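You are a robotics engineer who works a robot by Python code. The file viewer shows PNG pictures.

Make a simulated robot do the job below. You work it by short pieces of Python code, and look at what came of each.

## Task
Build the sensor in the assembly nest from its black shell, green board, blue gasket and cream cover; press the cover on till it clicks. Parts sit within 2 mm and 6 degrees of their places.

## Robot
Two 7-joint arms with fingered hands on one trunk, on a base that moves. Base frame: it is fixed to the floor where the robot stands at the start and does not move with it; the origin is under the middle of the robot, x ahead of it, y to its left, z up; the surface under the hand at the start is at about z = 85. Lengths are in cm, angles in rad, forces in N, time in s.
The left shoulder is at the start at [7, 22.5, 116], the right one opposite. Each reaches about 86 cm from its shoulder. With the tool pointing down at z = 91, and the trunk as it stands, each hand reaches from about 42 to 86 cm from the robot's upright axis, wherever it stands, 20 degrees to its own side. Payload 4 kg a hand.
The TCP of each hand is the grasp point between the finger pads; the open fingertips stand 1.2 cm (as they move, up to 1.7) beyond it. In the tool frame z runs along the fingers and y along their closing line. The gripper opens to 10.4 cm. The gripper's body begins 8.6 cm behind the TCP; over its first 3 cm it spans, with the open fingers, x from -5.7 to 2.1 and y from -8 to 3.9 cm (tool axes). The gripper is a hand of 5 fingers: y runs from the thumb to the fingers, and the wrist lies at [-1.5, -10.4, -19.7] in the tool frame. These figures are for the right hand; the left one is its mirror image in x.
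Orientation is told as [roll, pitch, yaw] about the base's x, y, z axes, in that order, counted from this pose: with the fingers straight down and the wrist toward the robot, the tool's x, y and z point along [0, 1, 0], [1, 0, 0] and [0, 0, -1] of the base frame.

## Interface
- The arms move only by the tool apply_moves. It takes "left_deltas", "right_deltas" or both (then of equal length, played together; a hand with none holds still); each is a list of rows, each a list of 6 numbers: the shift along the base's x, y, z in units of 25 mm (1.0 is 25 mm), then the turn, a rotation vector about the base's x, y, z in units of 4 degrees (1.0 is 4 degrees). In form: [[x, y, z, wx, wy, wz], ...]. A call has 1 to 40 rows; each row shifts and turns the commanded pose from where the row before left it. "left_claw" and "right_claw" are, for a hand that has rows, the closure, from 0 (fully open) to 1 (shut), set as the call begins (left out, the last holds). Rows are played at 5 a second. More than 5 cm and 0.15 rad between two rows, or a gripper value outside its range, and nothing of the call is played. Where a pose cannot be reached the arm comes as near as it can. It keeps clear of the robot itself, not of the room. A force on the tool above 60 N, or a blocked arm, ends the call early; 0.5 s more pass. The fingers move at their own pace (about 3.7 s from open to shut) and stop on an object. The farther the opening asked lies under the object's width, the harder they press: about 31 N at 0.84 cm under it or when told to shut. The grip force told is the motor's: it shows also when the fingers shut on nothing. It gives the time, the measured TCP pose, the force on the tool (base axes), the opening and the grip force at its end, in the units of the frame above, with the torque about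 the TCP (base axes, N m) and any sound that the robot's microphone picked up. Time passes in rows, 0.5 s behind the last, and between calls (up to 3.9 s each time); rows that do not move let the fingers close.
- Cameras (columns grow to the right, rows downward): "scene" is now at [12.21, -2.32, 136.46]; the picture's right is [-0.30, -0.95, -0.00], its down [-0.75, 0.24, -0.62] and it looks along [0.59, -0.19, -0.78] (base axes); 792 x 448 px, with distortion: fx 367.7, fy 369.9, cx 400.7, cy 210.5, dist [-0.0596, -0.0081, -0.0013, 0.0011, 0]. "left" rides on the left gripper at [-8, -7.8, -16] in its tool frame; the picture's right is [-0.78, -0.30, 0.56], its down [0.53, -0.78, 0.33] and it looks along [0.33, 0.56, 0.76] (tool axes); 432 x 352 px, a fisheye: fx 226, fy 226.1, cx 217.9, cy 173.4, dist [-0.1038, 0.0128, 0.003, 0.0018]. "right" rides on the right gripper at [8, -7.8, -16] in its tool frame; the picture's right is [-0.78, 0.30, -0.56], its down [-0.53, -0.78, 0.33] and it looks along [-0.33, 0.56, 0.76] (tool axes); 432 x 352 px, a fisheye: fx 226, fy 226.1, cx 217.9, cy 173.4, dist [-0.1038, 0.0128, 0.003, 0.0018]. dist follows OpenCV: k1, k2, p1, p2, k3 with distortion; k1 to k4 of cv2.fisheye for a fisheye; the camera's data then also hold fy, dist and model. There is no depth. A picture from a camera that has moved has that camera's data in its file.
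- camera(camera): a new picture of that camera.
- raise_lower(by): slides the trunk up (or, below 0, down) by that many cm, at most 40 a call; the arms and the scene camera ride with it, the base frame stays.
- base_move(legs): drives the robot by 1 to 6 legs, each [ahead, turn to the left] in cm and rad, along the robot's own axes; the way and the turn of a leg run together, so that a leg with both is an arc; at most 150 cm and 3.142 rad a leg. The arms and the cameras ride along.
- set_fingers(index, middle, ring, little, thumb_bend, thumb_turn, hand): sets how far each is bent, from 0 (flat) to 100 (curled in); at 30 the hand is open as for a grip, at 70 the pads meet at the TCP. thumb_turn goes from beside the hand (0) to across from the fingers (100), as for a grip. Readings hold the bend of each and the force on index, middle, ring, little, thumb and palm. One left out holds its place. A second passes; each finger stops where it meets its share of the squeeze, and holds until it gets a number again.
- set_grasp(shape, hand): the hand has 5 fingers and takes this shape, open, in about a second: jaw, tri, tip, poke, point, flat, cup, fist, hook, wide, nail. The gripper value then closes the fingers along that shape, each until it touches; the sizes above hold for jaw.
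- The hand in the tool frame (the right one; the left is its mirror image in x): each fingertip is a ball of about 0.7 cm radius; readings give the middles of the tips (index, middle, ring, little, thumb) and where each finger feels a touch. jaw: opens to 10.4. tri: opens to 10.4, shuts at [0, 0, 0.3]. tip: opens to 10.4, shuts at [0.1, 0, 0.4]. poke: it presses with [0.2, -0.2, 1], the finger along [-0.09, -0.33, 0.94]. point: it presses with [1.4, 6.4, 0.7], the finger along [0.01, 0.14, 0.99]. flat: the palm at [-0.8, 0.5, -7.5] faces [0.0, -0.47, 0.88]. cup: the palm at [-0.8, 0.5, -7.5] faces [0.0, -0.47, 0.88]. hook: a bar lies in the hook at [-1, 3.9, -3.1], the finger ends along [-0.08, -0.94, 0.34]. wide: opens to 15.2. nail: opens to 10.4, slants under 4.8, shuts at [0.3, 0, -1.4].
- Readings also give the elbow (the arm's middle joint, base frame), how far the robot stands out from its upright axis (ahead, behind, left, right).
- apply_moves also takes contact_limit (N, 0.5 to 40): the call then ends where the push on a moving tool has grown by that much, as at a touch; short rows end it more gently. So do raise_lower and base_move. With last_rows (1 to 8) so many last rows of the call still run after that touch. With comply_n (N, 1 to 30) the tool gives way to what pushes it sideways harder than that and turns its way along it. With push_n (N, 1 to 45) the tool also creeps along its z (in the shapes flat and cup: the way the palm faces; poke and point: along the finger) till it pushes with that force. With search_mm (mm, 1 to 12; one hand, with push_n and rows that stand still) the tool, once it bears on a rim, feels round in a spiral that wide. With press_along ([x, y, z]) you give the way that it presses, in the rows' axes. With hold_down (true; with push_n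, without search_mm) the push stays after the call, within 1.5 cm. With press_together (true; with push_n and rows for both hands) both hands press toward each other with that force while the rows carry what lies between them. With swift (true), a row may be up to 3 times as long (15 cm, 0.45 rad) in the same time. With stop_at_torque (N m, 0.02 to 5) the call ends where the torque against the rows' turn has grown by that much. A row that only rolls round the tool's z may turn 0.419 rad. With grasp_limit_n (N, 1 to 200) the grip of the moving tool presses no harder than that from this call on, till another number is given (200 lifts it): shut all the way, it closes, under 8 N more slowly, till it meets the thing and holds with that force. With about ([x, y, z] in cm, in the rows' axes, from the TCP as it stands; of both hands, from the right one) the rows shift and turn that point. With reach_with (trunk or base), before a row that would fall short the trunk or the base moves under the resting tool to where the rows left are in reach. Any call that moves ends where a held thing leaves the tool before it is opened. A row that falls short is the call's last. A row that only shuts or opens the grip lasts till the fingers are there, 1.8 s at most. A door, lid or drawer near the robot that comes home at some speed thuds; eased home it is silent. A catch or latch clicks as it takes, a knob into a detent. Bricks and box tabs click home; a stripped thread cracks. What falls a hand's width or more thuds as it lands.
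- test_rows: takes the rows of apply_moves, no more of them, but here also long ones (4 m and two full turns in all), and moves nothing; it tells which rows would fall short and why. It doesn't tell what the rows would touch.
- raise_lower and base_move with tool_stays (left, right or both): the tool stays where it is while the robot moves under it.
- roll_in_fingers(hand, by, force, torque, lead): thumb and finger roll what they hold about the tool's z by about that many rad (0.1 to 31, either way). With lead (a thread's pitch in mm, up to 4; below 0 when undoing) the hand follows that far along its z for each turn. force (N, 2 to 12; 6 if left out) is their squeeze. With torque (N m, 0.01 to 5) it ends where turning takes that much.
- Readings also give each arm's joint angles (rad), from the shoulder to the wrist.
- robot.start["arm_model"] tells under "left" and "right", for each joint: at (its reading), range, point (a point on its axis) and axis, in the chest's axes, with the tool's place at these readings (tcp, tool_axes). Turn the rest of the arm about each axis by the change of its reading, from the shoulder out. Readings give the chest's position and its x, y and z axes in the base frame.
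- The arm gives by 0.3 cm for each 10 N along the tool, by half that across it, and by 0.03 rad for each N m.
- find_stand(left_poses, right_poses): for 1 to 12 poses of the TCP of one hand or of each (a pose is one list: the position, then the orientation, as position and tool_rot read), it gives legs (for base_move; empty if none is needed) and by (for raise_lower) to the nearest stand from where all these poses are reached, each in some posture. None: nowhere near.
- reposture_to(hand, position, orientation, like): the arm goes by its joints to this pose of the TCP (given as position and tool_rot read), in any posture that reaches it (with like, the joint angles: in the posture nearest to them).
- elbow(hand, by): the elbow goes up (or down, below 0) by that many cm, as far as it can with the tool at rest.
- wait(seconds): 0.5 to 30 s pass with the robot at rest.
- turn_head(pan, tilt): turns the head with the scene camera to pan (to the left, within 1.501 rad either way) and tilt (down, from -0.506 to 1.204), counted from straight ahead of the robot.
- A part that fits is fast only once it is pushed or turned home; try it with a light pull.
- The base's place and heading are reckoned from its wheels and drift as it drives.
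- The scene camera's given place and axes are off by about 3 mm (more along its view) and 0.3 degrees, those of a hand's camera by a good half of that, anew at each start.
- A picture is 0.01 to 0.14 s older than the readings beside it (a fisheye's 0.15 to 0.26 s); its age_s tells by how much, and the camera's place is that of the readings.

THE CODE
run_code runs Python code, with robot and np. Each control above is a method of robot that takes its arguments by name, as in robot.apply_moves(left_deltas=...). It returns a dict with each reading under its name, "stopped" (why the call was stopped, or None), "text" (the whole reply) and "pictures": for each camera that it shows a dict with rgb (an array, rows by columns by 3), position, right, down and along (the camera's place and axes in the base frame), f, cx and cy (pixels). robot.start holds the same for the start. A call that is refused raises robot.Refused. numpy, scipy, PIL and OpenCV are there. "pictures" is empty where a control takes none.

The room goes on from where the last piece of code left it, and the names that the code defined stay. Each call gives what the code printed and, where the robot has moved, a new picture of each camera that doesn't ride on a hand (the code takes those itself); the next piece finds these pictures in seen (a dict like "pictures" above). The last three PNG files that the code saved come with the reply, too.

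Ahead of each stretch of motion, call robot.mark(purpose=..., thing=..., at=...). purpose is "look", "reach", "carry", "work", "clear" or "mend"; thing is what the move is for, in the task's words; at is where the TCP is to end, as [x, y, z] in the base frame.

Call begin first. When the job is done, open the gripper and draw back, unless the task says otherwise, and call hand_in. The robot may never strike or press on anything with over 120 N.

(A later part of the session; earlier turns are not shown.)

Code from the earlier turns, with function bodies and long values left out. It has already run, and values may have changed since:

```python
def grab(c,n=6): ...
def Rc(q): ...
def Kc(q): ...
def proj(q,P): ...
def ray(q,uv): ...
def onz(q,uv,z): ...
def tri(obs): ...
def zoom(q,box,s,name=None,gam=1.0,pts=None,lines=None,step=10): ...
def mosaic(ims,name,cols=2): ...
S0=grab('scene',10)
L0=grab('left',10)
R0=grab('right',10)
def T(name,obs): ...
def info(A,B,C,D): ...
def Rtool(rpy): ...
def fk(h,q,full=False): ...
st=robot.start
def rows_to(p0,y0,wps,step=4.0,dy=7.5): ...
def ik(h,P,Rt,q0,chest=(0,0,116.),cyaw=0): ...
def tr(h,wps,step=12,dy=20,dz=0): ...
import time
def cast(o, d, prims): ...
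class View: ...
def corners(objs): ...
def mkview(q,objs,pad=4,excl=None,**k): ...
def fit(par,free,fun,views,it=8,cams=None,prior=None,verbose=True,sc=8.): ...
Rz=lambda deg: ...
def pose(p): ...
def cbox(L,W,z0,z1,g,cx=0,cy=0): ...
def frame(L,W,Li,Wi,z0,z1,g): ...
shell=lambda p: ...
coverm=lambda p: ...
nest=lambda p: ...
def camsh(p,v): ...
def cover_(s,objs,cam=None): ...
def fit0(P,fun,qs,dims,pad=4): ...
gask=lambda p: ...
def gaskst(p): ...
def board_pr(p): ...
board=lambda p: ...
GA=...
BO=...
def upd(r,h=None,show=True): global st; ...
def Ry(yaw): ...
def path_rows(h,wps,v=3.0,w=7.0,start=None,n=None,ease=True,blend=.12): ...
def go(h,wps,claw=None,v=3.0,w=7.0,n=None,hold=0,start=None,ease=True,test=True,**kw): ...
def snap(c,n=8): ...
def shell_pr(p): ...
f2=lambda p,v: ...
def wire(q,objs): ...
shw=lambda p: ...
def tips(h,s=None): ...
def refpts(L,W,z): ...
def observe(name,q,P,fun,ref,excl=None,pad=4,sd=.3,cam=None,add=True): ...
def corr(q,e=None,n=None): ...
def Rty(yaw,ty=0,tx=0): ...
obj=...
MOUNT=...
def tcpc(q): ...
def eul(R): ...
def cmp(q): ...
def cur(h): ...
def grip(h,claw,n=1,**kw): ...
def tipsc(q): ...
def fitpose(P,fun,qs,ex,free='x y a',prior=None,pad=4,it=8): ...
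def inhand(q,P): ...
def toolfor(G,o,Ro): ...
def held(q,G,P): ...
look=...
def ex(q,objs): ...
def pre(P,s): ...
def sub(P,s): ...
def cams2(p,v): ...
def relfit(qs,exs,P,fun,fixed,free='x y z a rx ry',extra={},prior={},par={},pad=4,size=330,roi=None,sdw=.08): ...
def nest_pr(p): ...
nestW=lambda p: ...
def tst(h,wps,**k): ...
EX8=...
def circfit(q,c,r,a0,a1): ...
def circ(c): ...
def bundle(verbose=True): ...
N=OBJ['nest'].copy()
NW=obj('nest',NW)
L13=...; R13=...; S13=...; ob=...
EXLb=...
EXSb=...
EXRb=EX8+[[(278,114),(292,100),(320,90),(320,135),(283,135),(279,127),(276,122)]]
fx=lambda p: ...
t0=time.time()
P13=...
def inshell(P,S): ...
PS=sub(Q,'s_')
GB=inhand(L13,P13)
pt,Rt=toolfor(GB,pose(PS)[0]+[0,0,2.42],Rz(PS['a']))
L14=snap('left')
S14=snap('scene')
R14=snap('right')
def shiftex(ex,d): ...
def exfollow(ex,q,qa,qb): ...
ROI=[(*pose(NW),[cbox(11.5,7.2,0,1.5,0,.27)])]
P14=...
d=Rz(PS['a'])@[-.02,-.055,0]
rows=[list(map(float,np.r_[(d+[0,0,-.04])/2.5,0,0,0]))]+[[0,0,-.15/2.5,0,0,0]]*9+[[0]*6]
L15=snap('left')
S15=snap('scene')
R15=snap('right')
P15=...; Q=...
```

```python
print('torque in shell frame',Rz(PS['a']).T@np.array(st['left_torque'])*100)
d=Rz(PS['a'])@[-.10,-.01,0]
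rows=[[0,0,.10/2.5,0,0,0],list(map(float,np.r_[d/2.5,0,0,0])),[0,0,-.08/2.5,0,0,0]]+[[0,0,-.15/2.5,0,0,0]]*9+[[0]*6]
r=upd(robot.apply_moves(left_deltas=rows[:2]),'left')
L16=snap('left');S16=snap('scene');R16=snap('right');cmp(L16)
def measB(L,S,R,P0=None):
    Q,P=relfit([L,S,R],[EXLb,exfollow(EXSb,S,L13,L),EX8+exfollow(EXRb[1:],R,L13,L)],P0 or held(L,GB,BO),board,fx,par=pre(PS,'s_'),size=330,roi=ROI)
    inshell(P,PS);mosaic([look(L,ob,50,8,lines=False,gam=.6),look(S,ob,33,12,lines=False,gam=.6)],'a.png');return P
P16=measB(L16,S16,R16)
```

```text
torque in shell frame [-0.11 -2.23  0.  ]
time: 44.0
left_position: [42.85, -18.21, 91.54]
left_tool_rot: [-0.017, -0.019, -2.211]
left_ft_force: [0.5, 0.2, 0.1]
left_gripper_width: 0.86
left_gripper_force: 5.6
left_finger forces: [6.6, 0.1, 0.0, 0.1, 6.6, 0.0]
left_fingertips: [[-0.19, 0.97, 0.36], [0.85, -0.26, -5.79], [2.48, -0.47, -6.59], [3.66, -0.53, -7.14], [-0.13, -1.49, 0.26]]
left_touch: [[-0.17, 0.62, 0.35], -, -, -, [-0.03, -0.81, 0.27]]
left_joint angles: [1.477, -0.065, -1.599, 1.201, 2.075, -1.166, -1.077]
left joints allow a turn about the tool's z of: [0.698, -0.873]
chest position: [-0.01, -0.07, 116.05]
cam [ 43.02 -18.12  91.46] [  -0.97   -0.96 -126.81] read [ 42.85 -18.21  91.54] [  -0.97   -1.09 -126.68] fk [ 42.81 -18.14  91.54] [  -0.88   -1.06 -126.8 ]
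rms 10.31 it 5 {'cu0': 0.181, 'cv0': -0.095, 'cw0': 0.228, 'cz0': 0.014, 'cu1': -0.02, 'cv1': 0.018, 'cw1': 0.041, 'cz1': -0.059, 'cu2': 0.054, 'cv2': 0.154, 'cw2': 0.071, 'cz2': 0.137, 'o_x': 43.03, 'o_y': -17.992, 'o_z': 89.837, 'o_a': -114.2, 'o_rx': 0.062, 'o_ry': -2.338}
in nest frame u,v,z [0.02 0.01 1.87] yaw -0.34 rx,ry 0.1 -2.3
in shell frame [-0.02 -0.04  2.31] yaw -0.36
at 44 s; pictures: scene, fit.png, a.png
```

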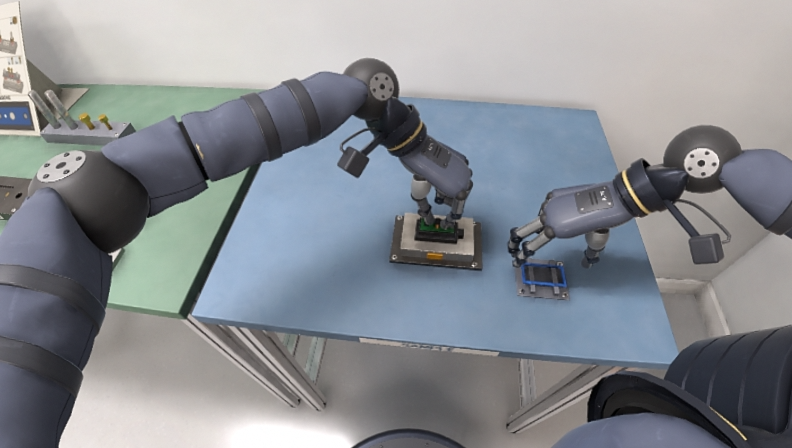

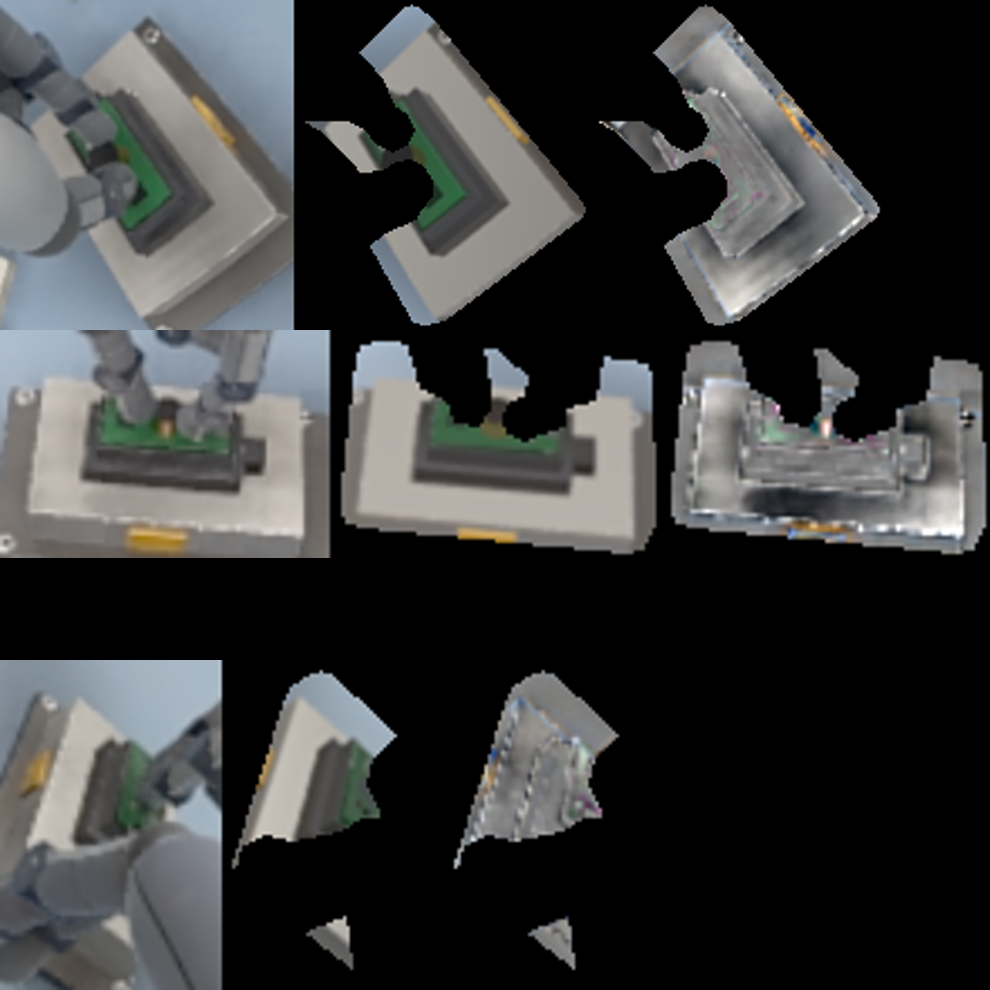

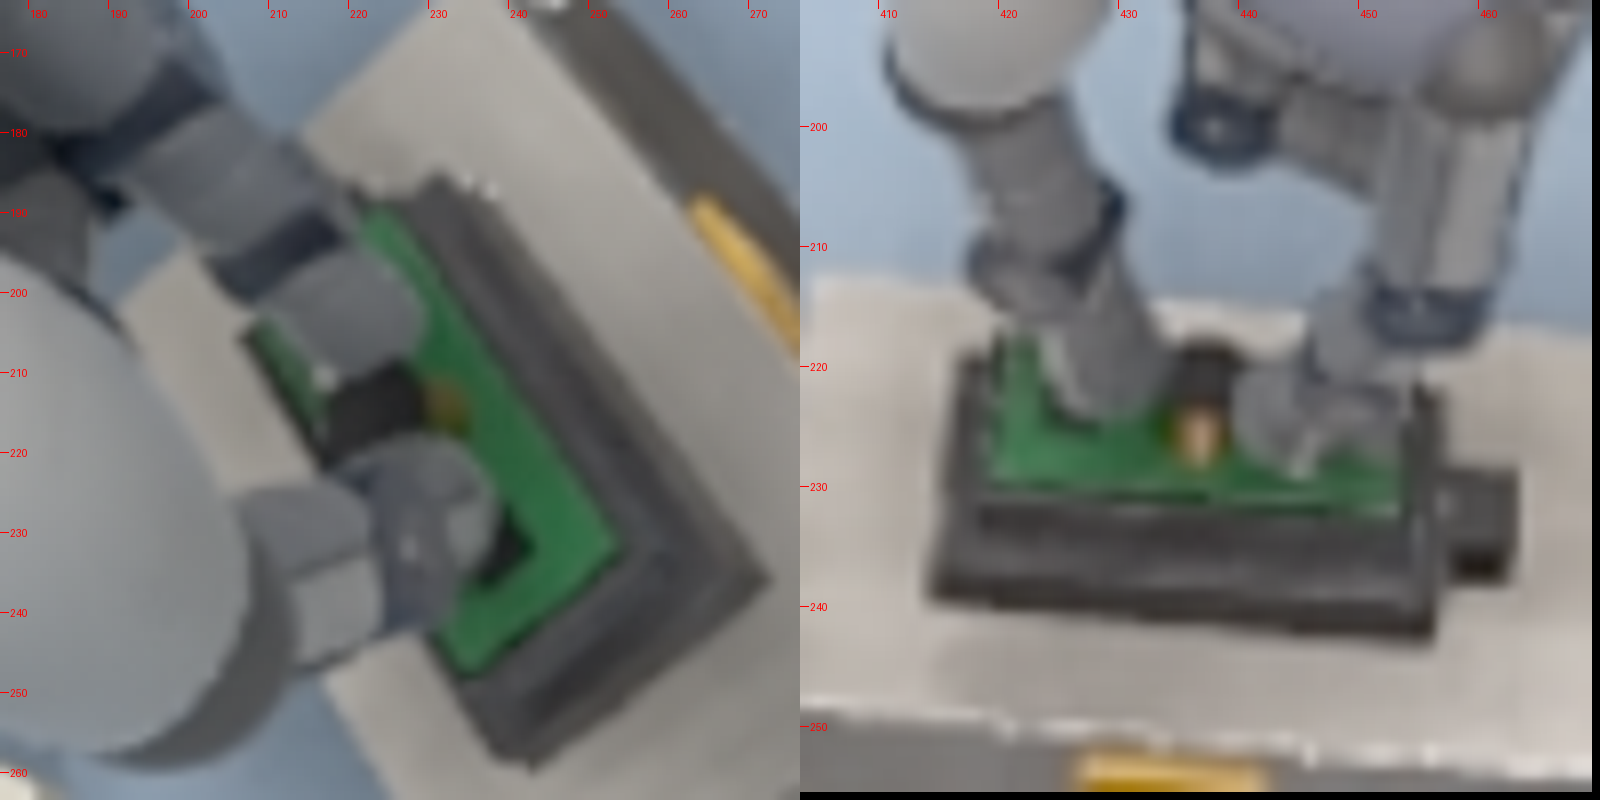

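```python
d=Rz(PS['a'])@[0,.025,0]
rows=[list(map(float,np.r_[(d+[0,0,-.08])/2.5,0,0,0]))]+[[0,0,-.15/2.5,0,0,0]]*9+[[0]*6]
r=upd(robot.apply_moves(left_deltas=rows,contact_limit=2.0),'left')
print('torque in shell frame',Rz(PS['a']).T@np.array(st['left_torque'])*100)
L17=snap('left');S17=snap('scene');R17=snap('right');cmp(L17)
P17=measB(L17,S17,R17)
```

```text
time: 46.6
left_position: [42.87, -18.19, 90.12]
left_tool_rot: [-0.017, -0.019, -2.211]
left_ft_force: [-0.3, -0.3, 0.3]
left_gripper_width: 0.86
left_gripper_force: 6.1
left_finger forces: [6.7, 0.0, 0.1, 0.0, 6.6, 0.1]
left_fingertips: [[-0.19, 0.97, 0.36], [0.85, -0.26, -5.79], [2.48, -0.47, -6.59], [3.66, -0.53, -7.14], [-0.13, -1.49, 0.26]]
left_touch: [[-0.09, 0.59, 0.44], -, -, -, [-0.04, -0.85, 0.35]]
left_joint angles: [1.452, -0.066, -1.607, 1.19, 2.059, -1.157, -1.091]
left joints allow a turn about the tool's z of: [0.524, -0.873]
chest position: [-0.02, -0.07, 116.05]
torque in shell frame [-1.94 -3.04  3.  ]
cam [ 43.   -18.04  90.09] [  -0.97   -1.06 -126.77] read [ 42.87 -18.19  90.12] [  -0.97   -1.09 -126.68] fk [ 42.95 -18.04  90.17] [  -0.91   -0.98 -126.69]
rms 10.89 it 2 {'cu0': 0.021, 'cv0': -0.117, 'cw0': 0.07, 'cz0': -0.03, 'cu1': -0.0, 'cv1': 0.015, 'cw1': 0.062, 'cz1': -0.093, 'cu2': 0.058, 'cv2': 0.162, 'cw2': 0.044, 'cz2': -0.027, 'o_x': 43.082, 'o_y': -17.988, 'o_z': 88.566, 'o_a': -113.031, 'o_rx': -1.059, 'o_ry': -0.346}
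in nest frame u,v,z [-0.    0.06  0.59] yaw 0.83 rx,ry -1.1 -0.3
in shell frame [-0.04  0.    1.04] yaw 0.81
at 47 s; pictures: scene, fit.png, a.png
```

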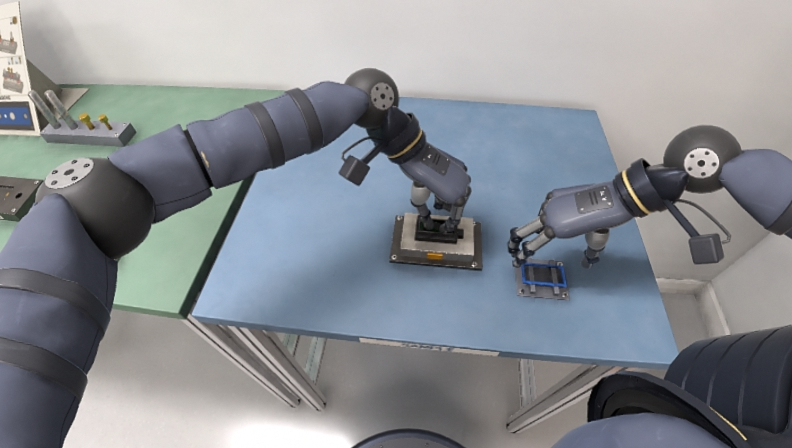

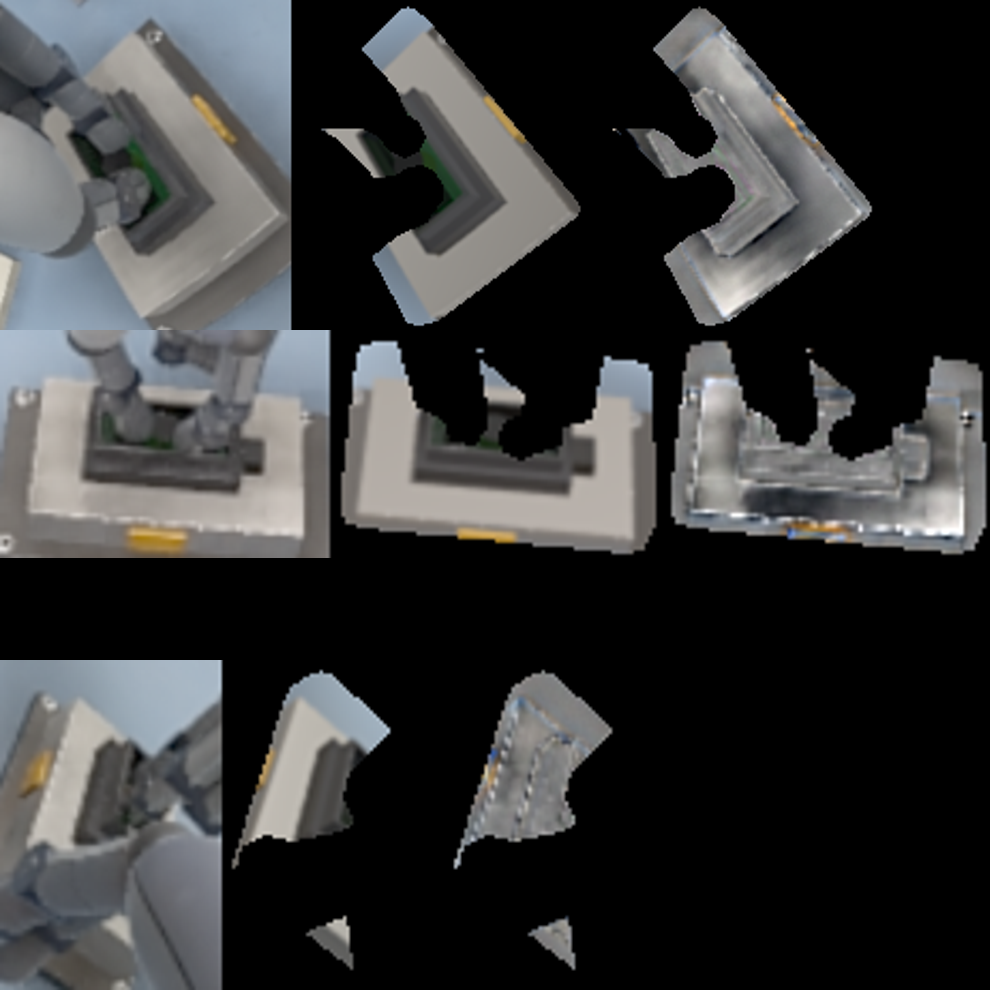

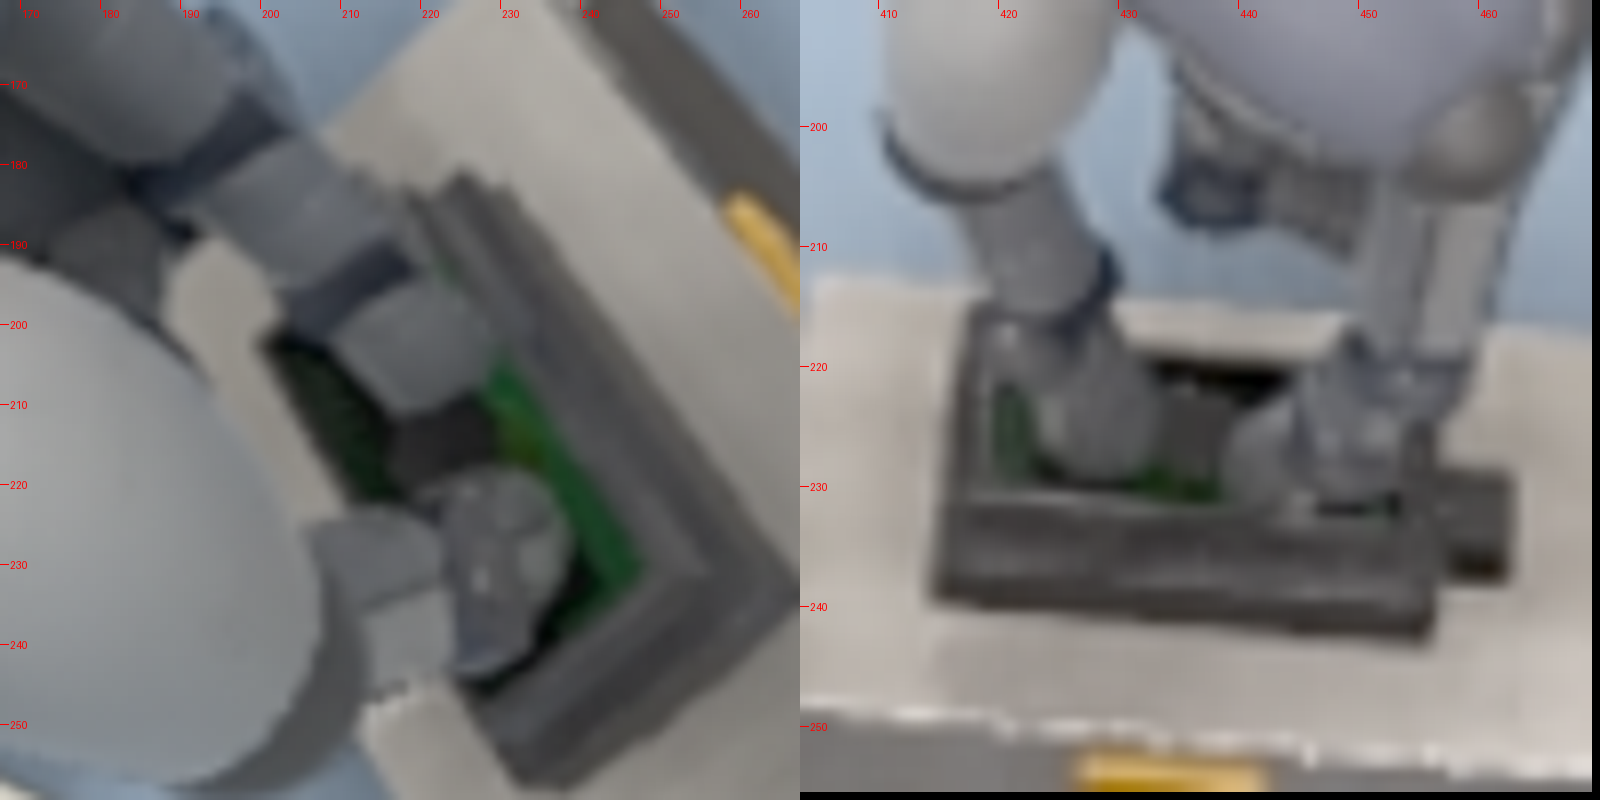

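```python
r=upd(robot.apply_moves(left_deltas=[[0,0,-.1/2.5,0,0,0]]*6+[[0]*6],contact_limit=2.0),'left')
L18=snap('left');S18=snap('scene');R18=snap('right');cmp(L18)
P18=measB(L18,S18,R18)
```

```text
time: 47.6
left_position: [42.86, -18.22, 90.11]
left_tool_rot: [-0.017, -0.019, -2.211]
left_ft_force: [0.2, -0.4, 1.0]
left_gripper_width: 0.89
left_gripper_force: 5.5
left_finger forces: [6.5, 0.0, 0.0, 0.0, 6.7, 0.0]
left_fingertips: [[-0.19, 0.97, 0.36], [0.85, -0.26, -5.79], [2.48, -0.47, -6.59], [3.66, -0.53, -7.14], [-0.13, -1.49, 0.26]]
left_touch: [[-0.07, 0.61, 0.41], -, -, -, [-0.11, -0.8, 0.31]]
left_joint angles: [1.45, -0.068, -1.606, 1.189, 2.058, -1.159, -1.091]
left joints allow a turn about the tool's z of: [0.524, -0.873]
chest position: [-0.02, -0.07, 116.05]
stopped in row 3 (left hand): the force on the tool changed by as much as was asked; the commanded pose now lies on the row's line, as far along as the tool got
cam [ 43.   -18.07  90.07] [  -0.98   -1.06 -126.78] read [ 42.86 -18.22  90.11] [  -0.97   -1.09 -126.68] fk [ 42.85 -18.08  90.12] [  -1.01   -1.   -126.8 ]
rms 10.61 it 4 {'cu0': 0.037, 'cv0': -0.048, 'cw0': 0.145, 'cz0': -0.029, 'cu1': -0.002, 'cv1': 0.014, 'cw1': 0.073, 'cz1': -0.026, 'cu2': 0.044, 'cv2': 0.171, 'cw2': -0.016, 'cz2': -0.056, 'o_x': 43.15, 'o_y': -17.997, 'o_z': 88.564, 'o_a': -111.956, 'o_rx': 0.715, 'o_ry': -0.263}
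in nest frame u,v,z [-0.02  0.12  0.59] yaw 1.9 rx,ry 0.7 -0.3
in shell frame [-0.06  0.07  1.03] yaw 1.88
at 48 s; pictures: scene, fit.png, a.png
```

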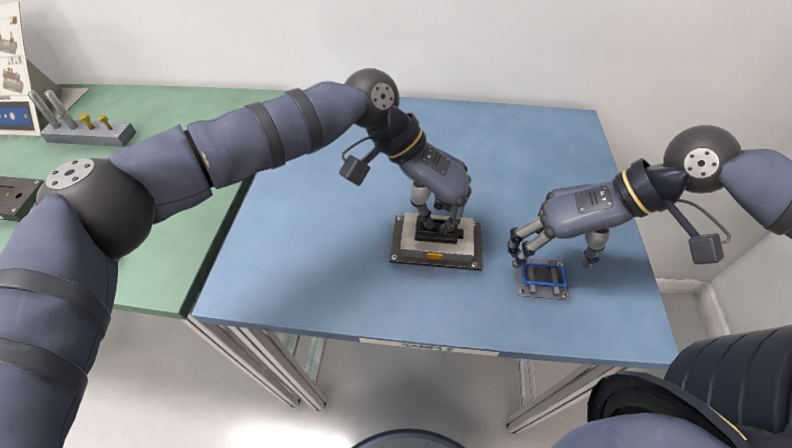

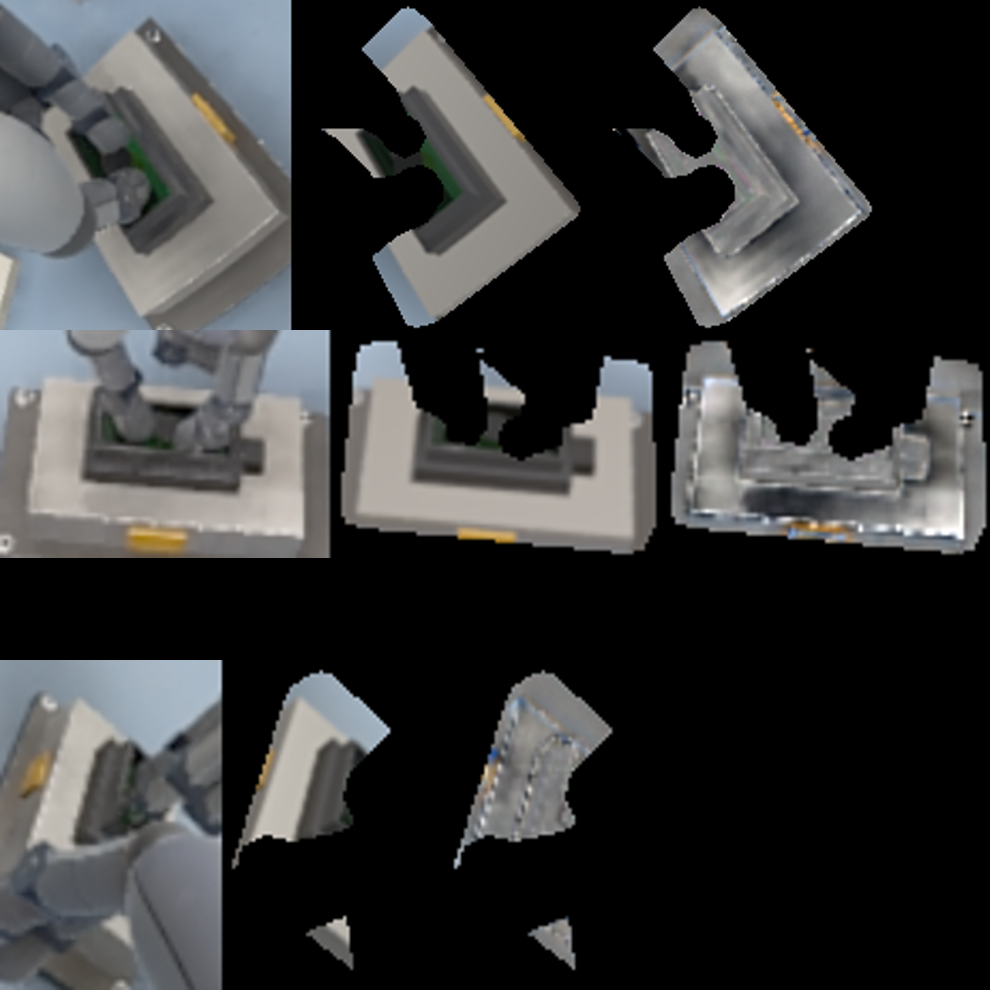

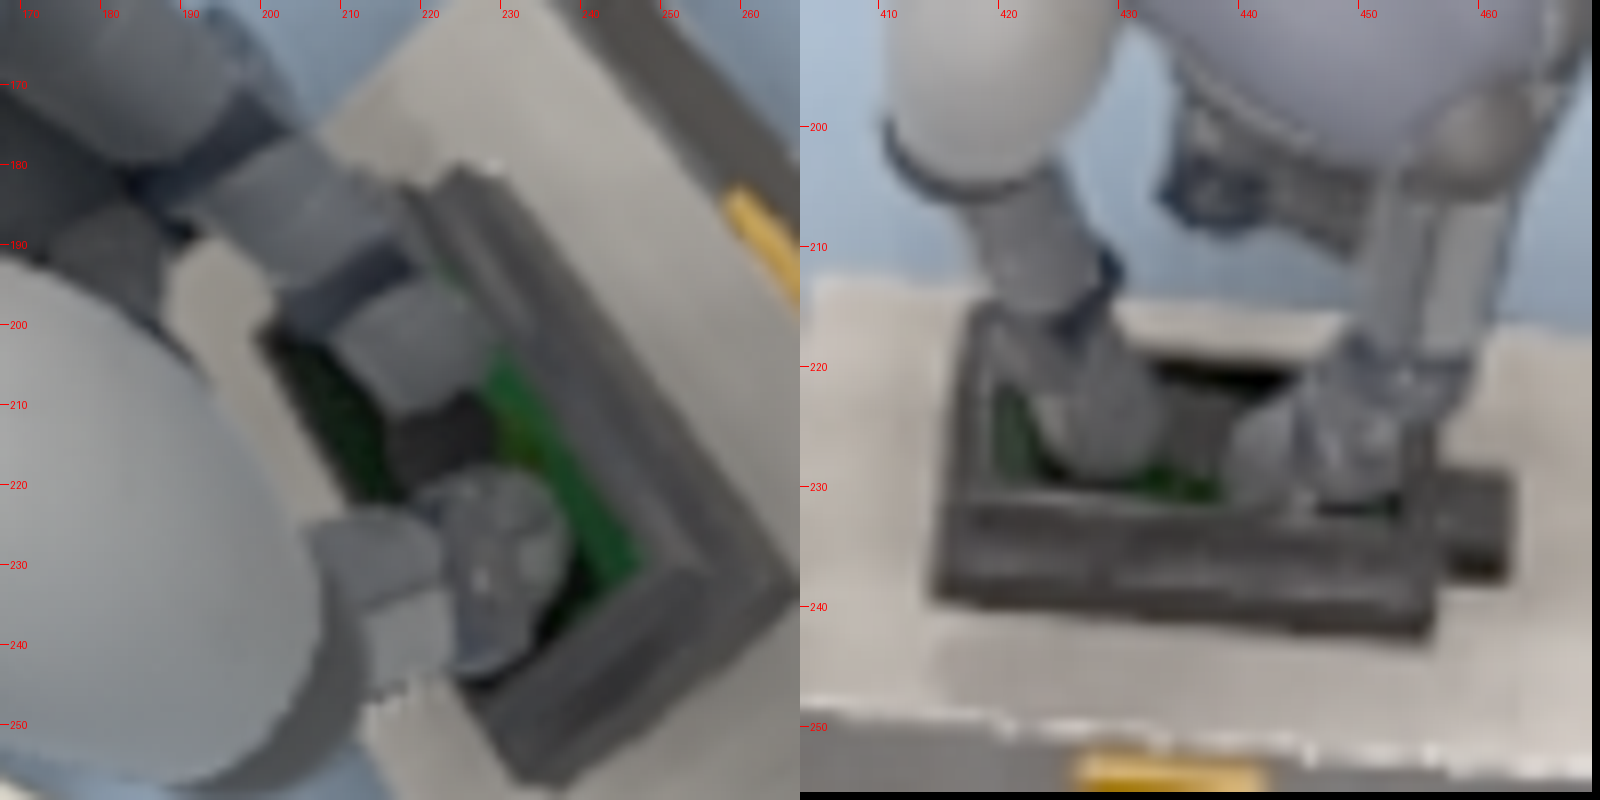

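```python
robot.mark(purpose='clear',thing='green board',at=[50,-6,97])
p,R=tcpc(L18);d=R@[0,-.15,-.04]
r=upd(robot.apply_moves(left_deltas=[list(map(float,np.r_[d/2.5,0,0,0])),[0]*6],left_claw=.85),'left')
L19=snap('left');S19=snap('scene')
mosaic([look(L19,ob,50,8,lines=False,gam=.6),look(S19,ob,33,12,lines=False,gam=.6)],'a.png')
# candidate resting poses of the left hand: where would the nest appear in its camera
def fake(h,P,R):
    m,Rm=MOUNT[h];Rr=R@Rm;q=dict(L0);q.update(position=np.array(P)+R@m,right=Rr[:,0],down=Rr[:,1],along=Rr[:,2]);return q
for P,Y in [((52,-4,93),-100),((52,-4,93),-80),((54,-4,92),-70),((54,-4,92),-50),((56,-6,92),-60),((50,-2,92),-70)]:
    q=fake('left',P,Ry(Y));print(P,Y,q['position'],proj(q,N[:3]+refpts(7,4,1.5)@Rz(N[3]).T).round().tolist(),np.linalg.norm(q['position']-N[:3]).round(1))
    tst('left',[(p+[0,0,3],None),(P,Y)])
```

```text
time: 48.5
left_position: [43.13, -18.0, 90.1]
left_tool_rot: [-0.017, -0.019, -2.211]
left_ft_force: [0.0, 0.4, 0.1]
left_gripper_width: 1.16
left_gripper_force: 0.1
left_finger forces: [0.4, 0.1, 0.0, 0.0, 0.0, 0.0]
left_fingertips: [[-0.08, 1.24, 0.53], [0.85, -0.26, -5.79], [2.48, -0.47, -6.59], [3.66, -0.53, -7.14], [-0.18, -1.59, 0.29]]
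left_touch: [[-0.21, 0.94, 0.45], -, -, -, -]
left_joint angles: [1.449, -0.063, -1.604, 1.19, 2.058, -1.159, -1.093]
left joints allow a turn about the tool's z of: [0.524, -0.873]
chest position: [-0.01, -0.08, 116.05]
(52, -4, 93) -100 [ 45.48   5.07 109.  ] [[224.0, 84.0], [247.0, 72.0], [230.0, 119.0], [258.0, 105.0], [239.0, 93.0]] 31.3
left [-100] 9 every row is in reach
(52, -4, 93) -80 [ 42.77   2.29 109.  ] [[266.0, 69.0], [293.0, 65.0], [263.0, 110.0], [294.0, 106.0], [279.0, 85.0]] 29.2
left [-80] 10 every row is in reach
(54, -4, 92) -70 [ 43.81   0.59 108.  ] [[301.0, 57.0], [330.0, 57.0], [293.0, 99.0], [327.0, 101.0], [313.0, 76.0]] 27.3
left [-70] 11 every row is in reach
(54, -4, 92) -50 [ 42.86  -3.17 108.  ] [[352.0, 70.0], [383.0, 82.0], [331.0, 114.0], [365.0, 130.0], [359.0, 97.0]] 24.9
left [-50] 14 every row is in reach
(56, -6, 92) -60 [ 45.17  -3.25 108.  ] [[345.0, 70.0], [376.0, 77.0], [333.0, 118.0], [369.0, 129.0], [357.0, 96.0]] 24.9
left [-60] 13 every row is in reach
(50, -2, 92) -70 [ 39.81   2.59 108.  ] [[270.0, 58.0], [297.0, 57.0], [258.0, 97.0], [290.0, 97.0], [279.0, 75.0]] 28.9
left [-70] 11 every row is in reach
at 48 s; pictures: scene, a.png
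```

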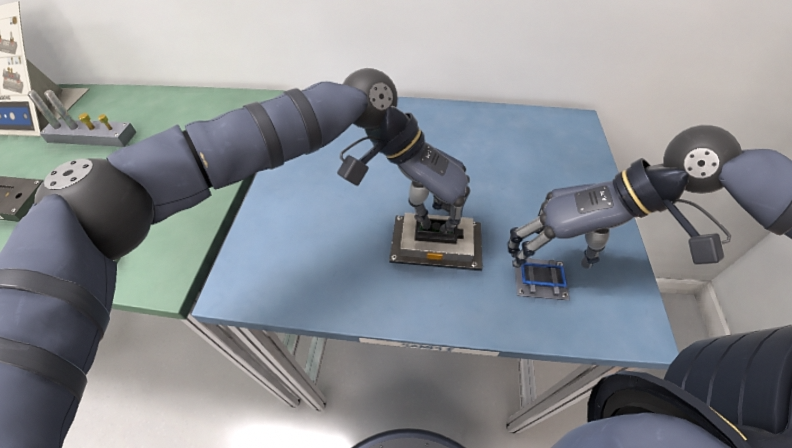

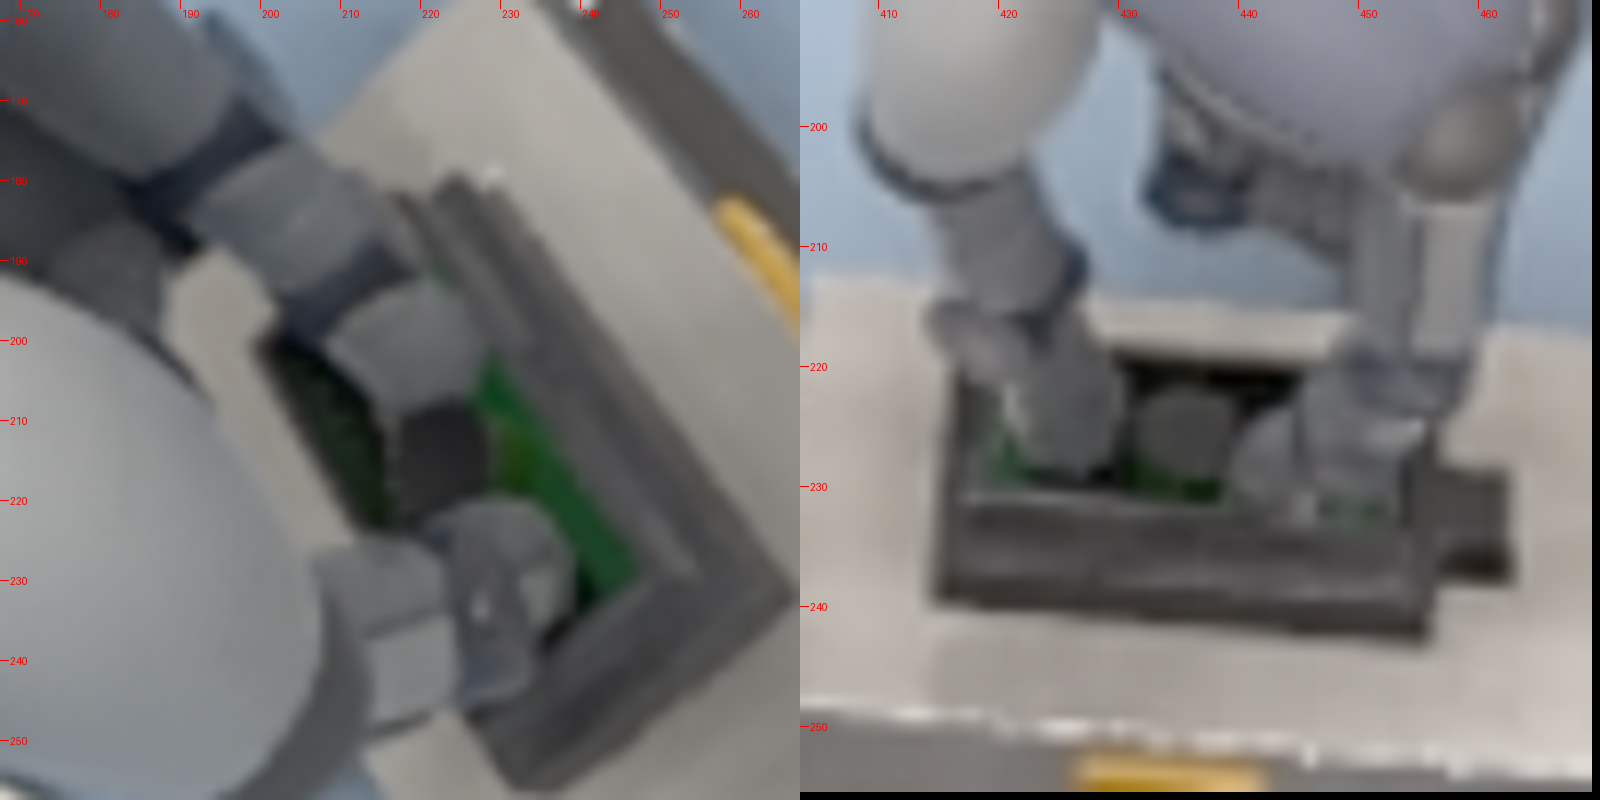

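```python
robot.mark(purpose='clear',thing='green board',at=[52,-2.5,92.5])
p,R=tcpc(L19);d=R@[0,.1,0]
rows=[list(map(float,np.r_[d/2.5,0,0,0])),[0,0,.1/2.5,0,0,0],[0,0,.35/2.5,0,0,0],[0,0,.9/2.5,0,0,0]]
rows+=path_rows('left',[(p+d+[0,0,3.2],None),((52,-2.5,92.5),-70)],start=(p+d+[0,0,1.35],R),v=2.8)+[[0]*6]
print(robot.test_rows(left_deltas=rows)['text'][:100])
r=upd(robot.apply_moves(left_deltas=rows),'left')
L20=snap('left');S20=snap('scene');R20=snap('right')
ob=shw(PS)
mosaic([look(L20,ob,40,10,lines=False,gam=.6,c=N[:3]+[0,0,1]),look(S20,ob,33,12,lines=False,gam=.6),look(R20,ob,33,12,lines=False,gam=.6,c=N[:3]+[0,0,1])],'a.png')
Q,PBf=relfit([L20,S20,R20],[None,None,EX8],dict(P18,a=PS['a'],rx=0,ry=0),board,fx,par=pre(PS,'s_'),extra={**{'s_'+k:.04 for k in 'x y z h1 h2 Lr Wr t L W'.split()},'s_a':.5},size=330,roi=ROI)
PS=sub(Q,'s_');inshell(PBf,PS);inshell(PS,NW)
```

```text
every row is in reach
left fingertips at the last pose, as now bent (base frame): [[52.2, -3.9, 91.9
time: 51.9
left_position: [51.92, -2.41, 92.46]
left_tool_rot: [-0.008, 0.003, -1.226]
left_ft_force: [-1.1, 0.1, -0.6]
left_gripper_width: 1.46
left_gripper_force: 0.2
left_finger forces: [0.0, 0.0, 0.0, 0.0, 0.0, 0.0]
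left_fingertips: [[-0.01, 1.49, 0.44], [0.8, -0.39, -4.82], [2.47, -0.71, -5.46], [3.64, -0.76, -6.23], [0.0, -1.58, 0.3]]
left_joint angles: [1.677, 0.461, -1.82, 1.688, 1.672, -0.717, -0.031]
left joints allow a turn about the tool's z of: [2.618, -3.142]
chest position: [-0.03, -0.11, 115.86]
rms 8.45 it 5 {'cu0': 0.261, 'cv0': -0.291, 'cw0': 0.007, 'cz0': -0.008, 'cu1': -0.018, 'cv1': 0.018, 'cw1': 0.081, 'cz1': 0.097, 'cu2': 0.064, 'cv2': 0.186, 'cw2': -0.036, 'cz2': -0.0, 'o_x': 43.057, 'o_y': -17.971, 'o_z': 88.598, 'o_a': -113.949, 'o_rx': 0.399, 'o_ry': -1.869, 's_x': 43.015, 's_y': -17.967, 's_z': 87.563, 's_h1': 1.291, 's_h2': 2.262, 's_Lr': 5.727, 's_Wr': 2.761, 's_t': 0.226, 's_L': 6.63, 's_W': 3.595, 's_a': -114.293}
in nest frame u,v,z [-0.01  0.03  0.63] yaw -0.09 rx,ry 0.4 -1.9
in shell frame [-0.01  0.04  1.04] yaw 0.34
in shell frame [ 0.   -0.01 -0.41] yaw -0.44
at 52 s; pictures: scene, a.png, fit.png
```

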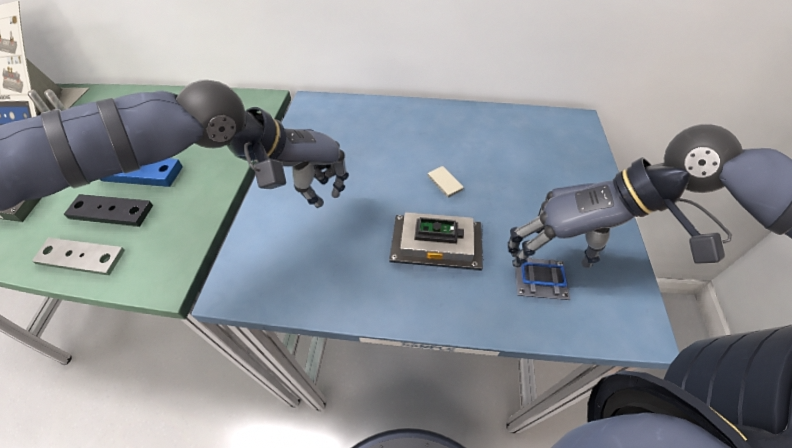

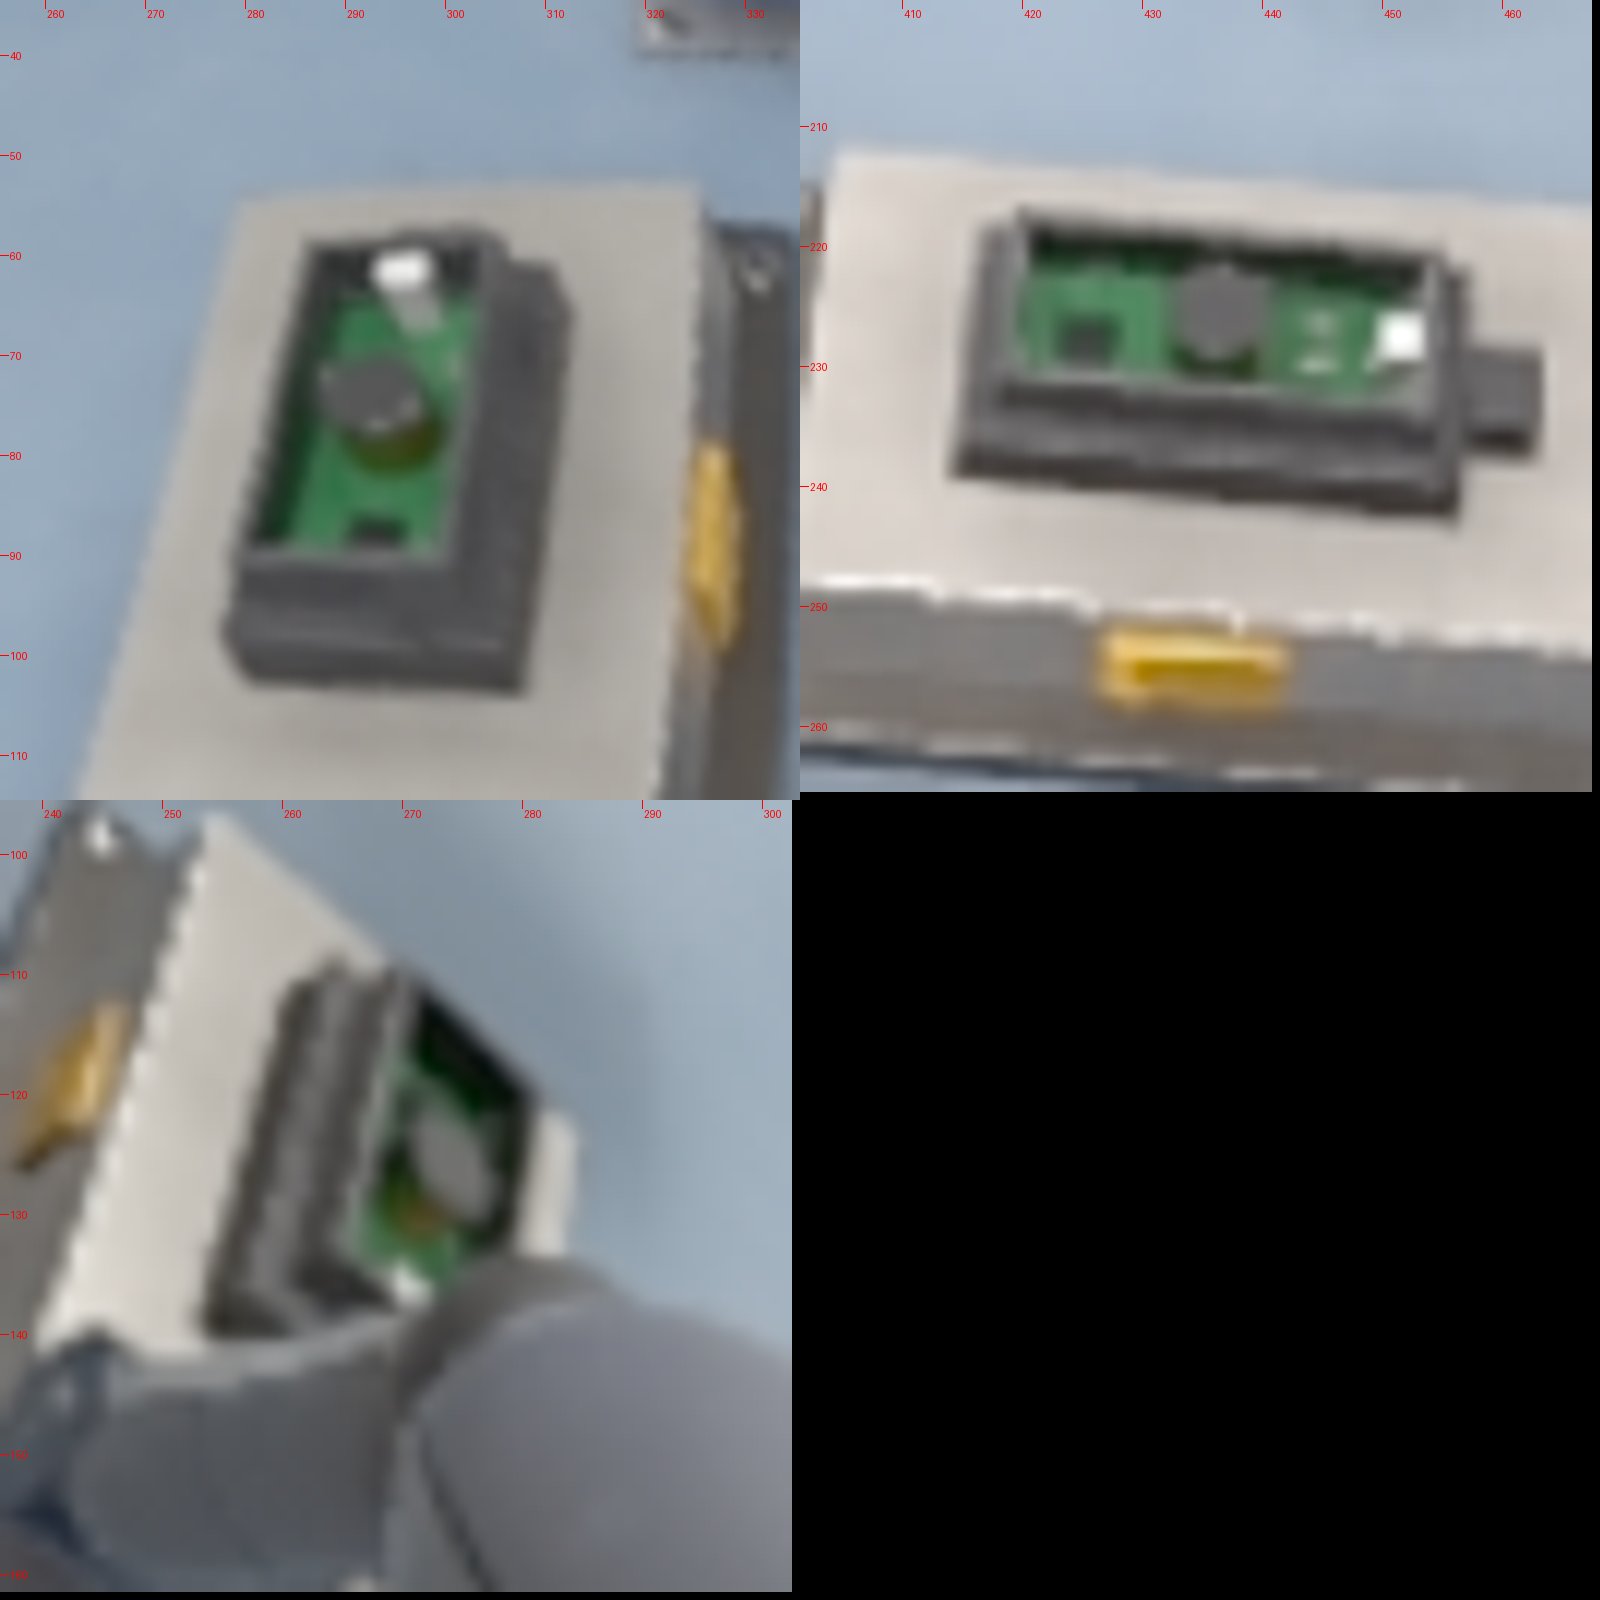

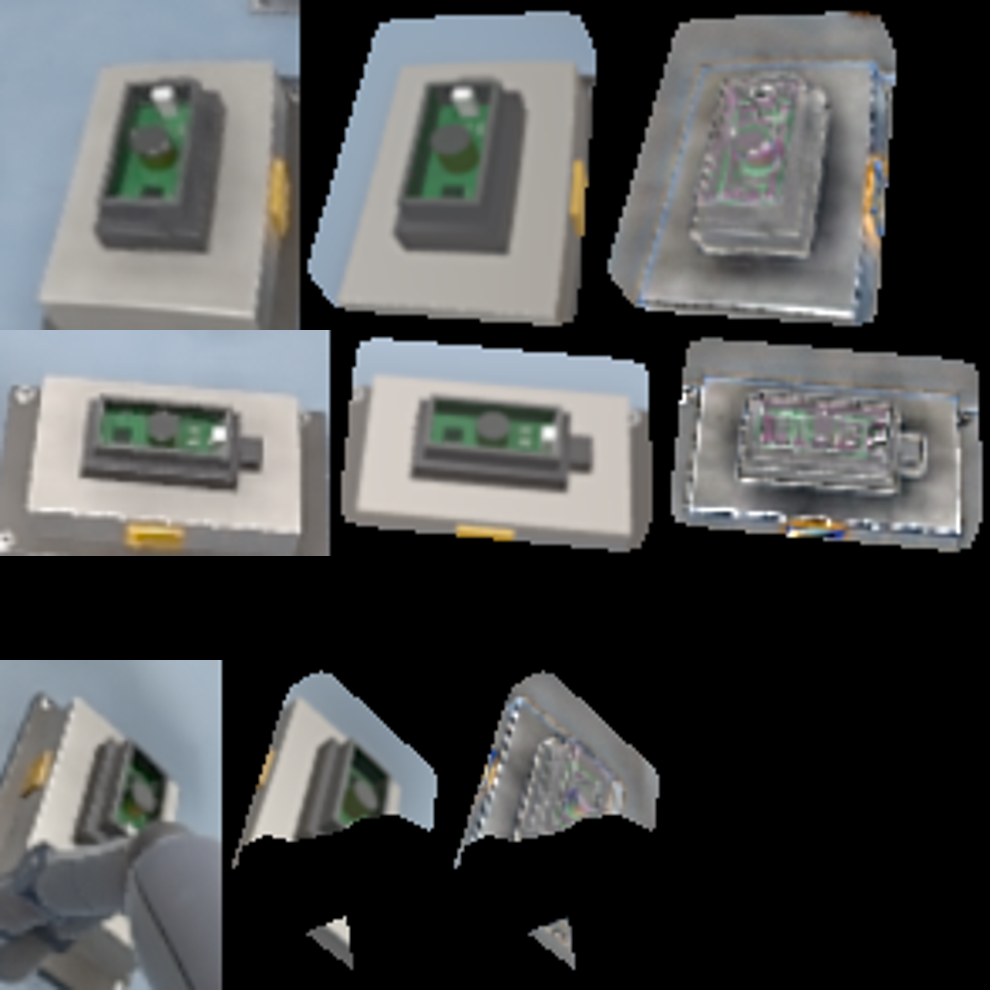

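```python
EXG=[[(183,262),(194,257),(197,252),(206,253),(222,245),(222,285),(183,285)]]
EXGS=[[(505,240),(505,268),(519,268),(521,262),(530,260),(545,245)],[(578,245),(578,272),(600,272),(600,245)]]
PG,im=fitpose(obj('gask',GA),gaskst,[corr(R20),corr(S20)],[EXG,EXGS],'x y z a L W t h rw rl rh ox oy rx_ pl pw')
mosaic(im+[zoom(R20,(140,170,230,270),8,gam=.7)],'a.png',1)
print(inhand(R20,PG)[0])
```

```text
rms 15.52 it 7 {'x': 31.44, 'y': -31.401, 'z': 86.388, 'a': -113.99, 'L': 6.57, 'W': 3.699, 't': 0.317, 'h': 0.335, 'rw': 0.758, 'rl': 5.082, 'rh': 1.006, 'ox': -0.003, 'oy': -0.383, 'rx_': 1.788, 'pl': 7.868, 'pw': 5.745}
[ 0.07 -0.02  4.23]
at 52 s; pictures: none, as the robot has not moved
```

```python
def fitoff(P,fun,qs,exs,dims,pad=4,size=300):
    P={k:v for k,v in P.items() if not(len(k)==2 and k[0] in 'uv' and k[1].isdigit())}
    vs=[mkview(corr(q),fun(P),pad,e) for q,e in zip(qs,exs)];fr={'a':.5}
    for i,v in enumerate(vs):
        v.k=i
        for c in 'uv': P[c+str(i)]=0;fr[c+str(i)]=.001
    P=fit(P,fr,fun,vs,cams=camsh,verbose=False)
    fr.update({n:.04 for n in dims.split()})
    P=fit(P,fr,fun,vs,cams=camsh,it=8)
    return P,[v.show(fun(P),camsh(P,v),size=size) for v in vs]
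PG,im=fitoff(obj('gask',GA),gaskst,[R20,S0,R0],[EXG,None,None],'L W t h rw rl rh ox oy rx_ pl pw')
mosaic(im,'g1.png',1);zoom(R20,(140,170,230,270),9,'g2.png',gam=.7)
PG1,im=fitpose(PG,gaskst,[corr(R20)],[EXG],'x y a');print(inhand(R20,PG1)[0])
```

```text
rms 14.87 it 7 {'a': -114.168, 'u0': -0.009, 'v0': 0.007, 'u1': 0.0, 'v1': -0.0, 'u2': -0.0, 'v2': -0.0, 'L': 6.671, 'W': 3.698, 't': 0.382, 'h': 0.297, 'rw': 0.741, 'rl': 5.541, 'rh': 1.115, 'ox': -0.008, 'oy': -0.208, 'rx_': 1.798, 'pl': 7.806, 'pw': 5.999}
rms 17.33 it 3 {'x': 31.486, 'y': -31.349, 'a': -114.102}
[0.05 0.05 4.43]
at 52 s; pictures: g1.png, g2.png
```

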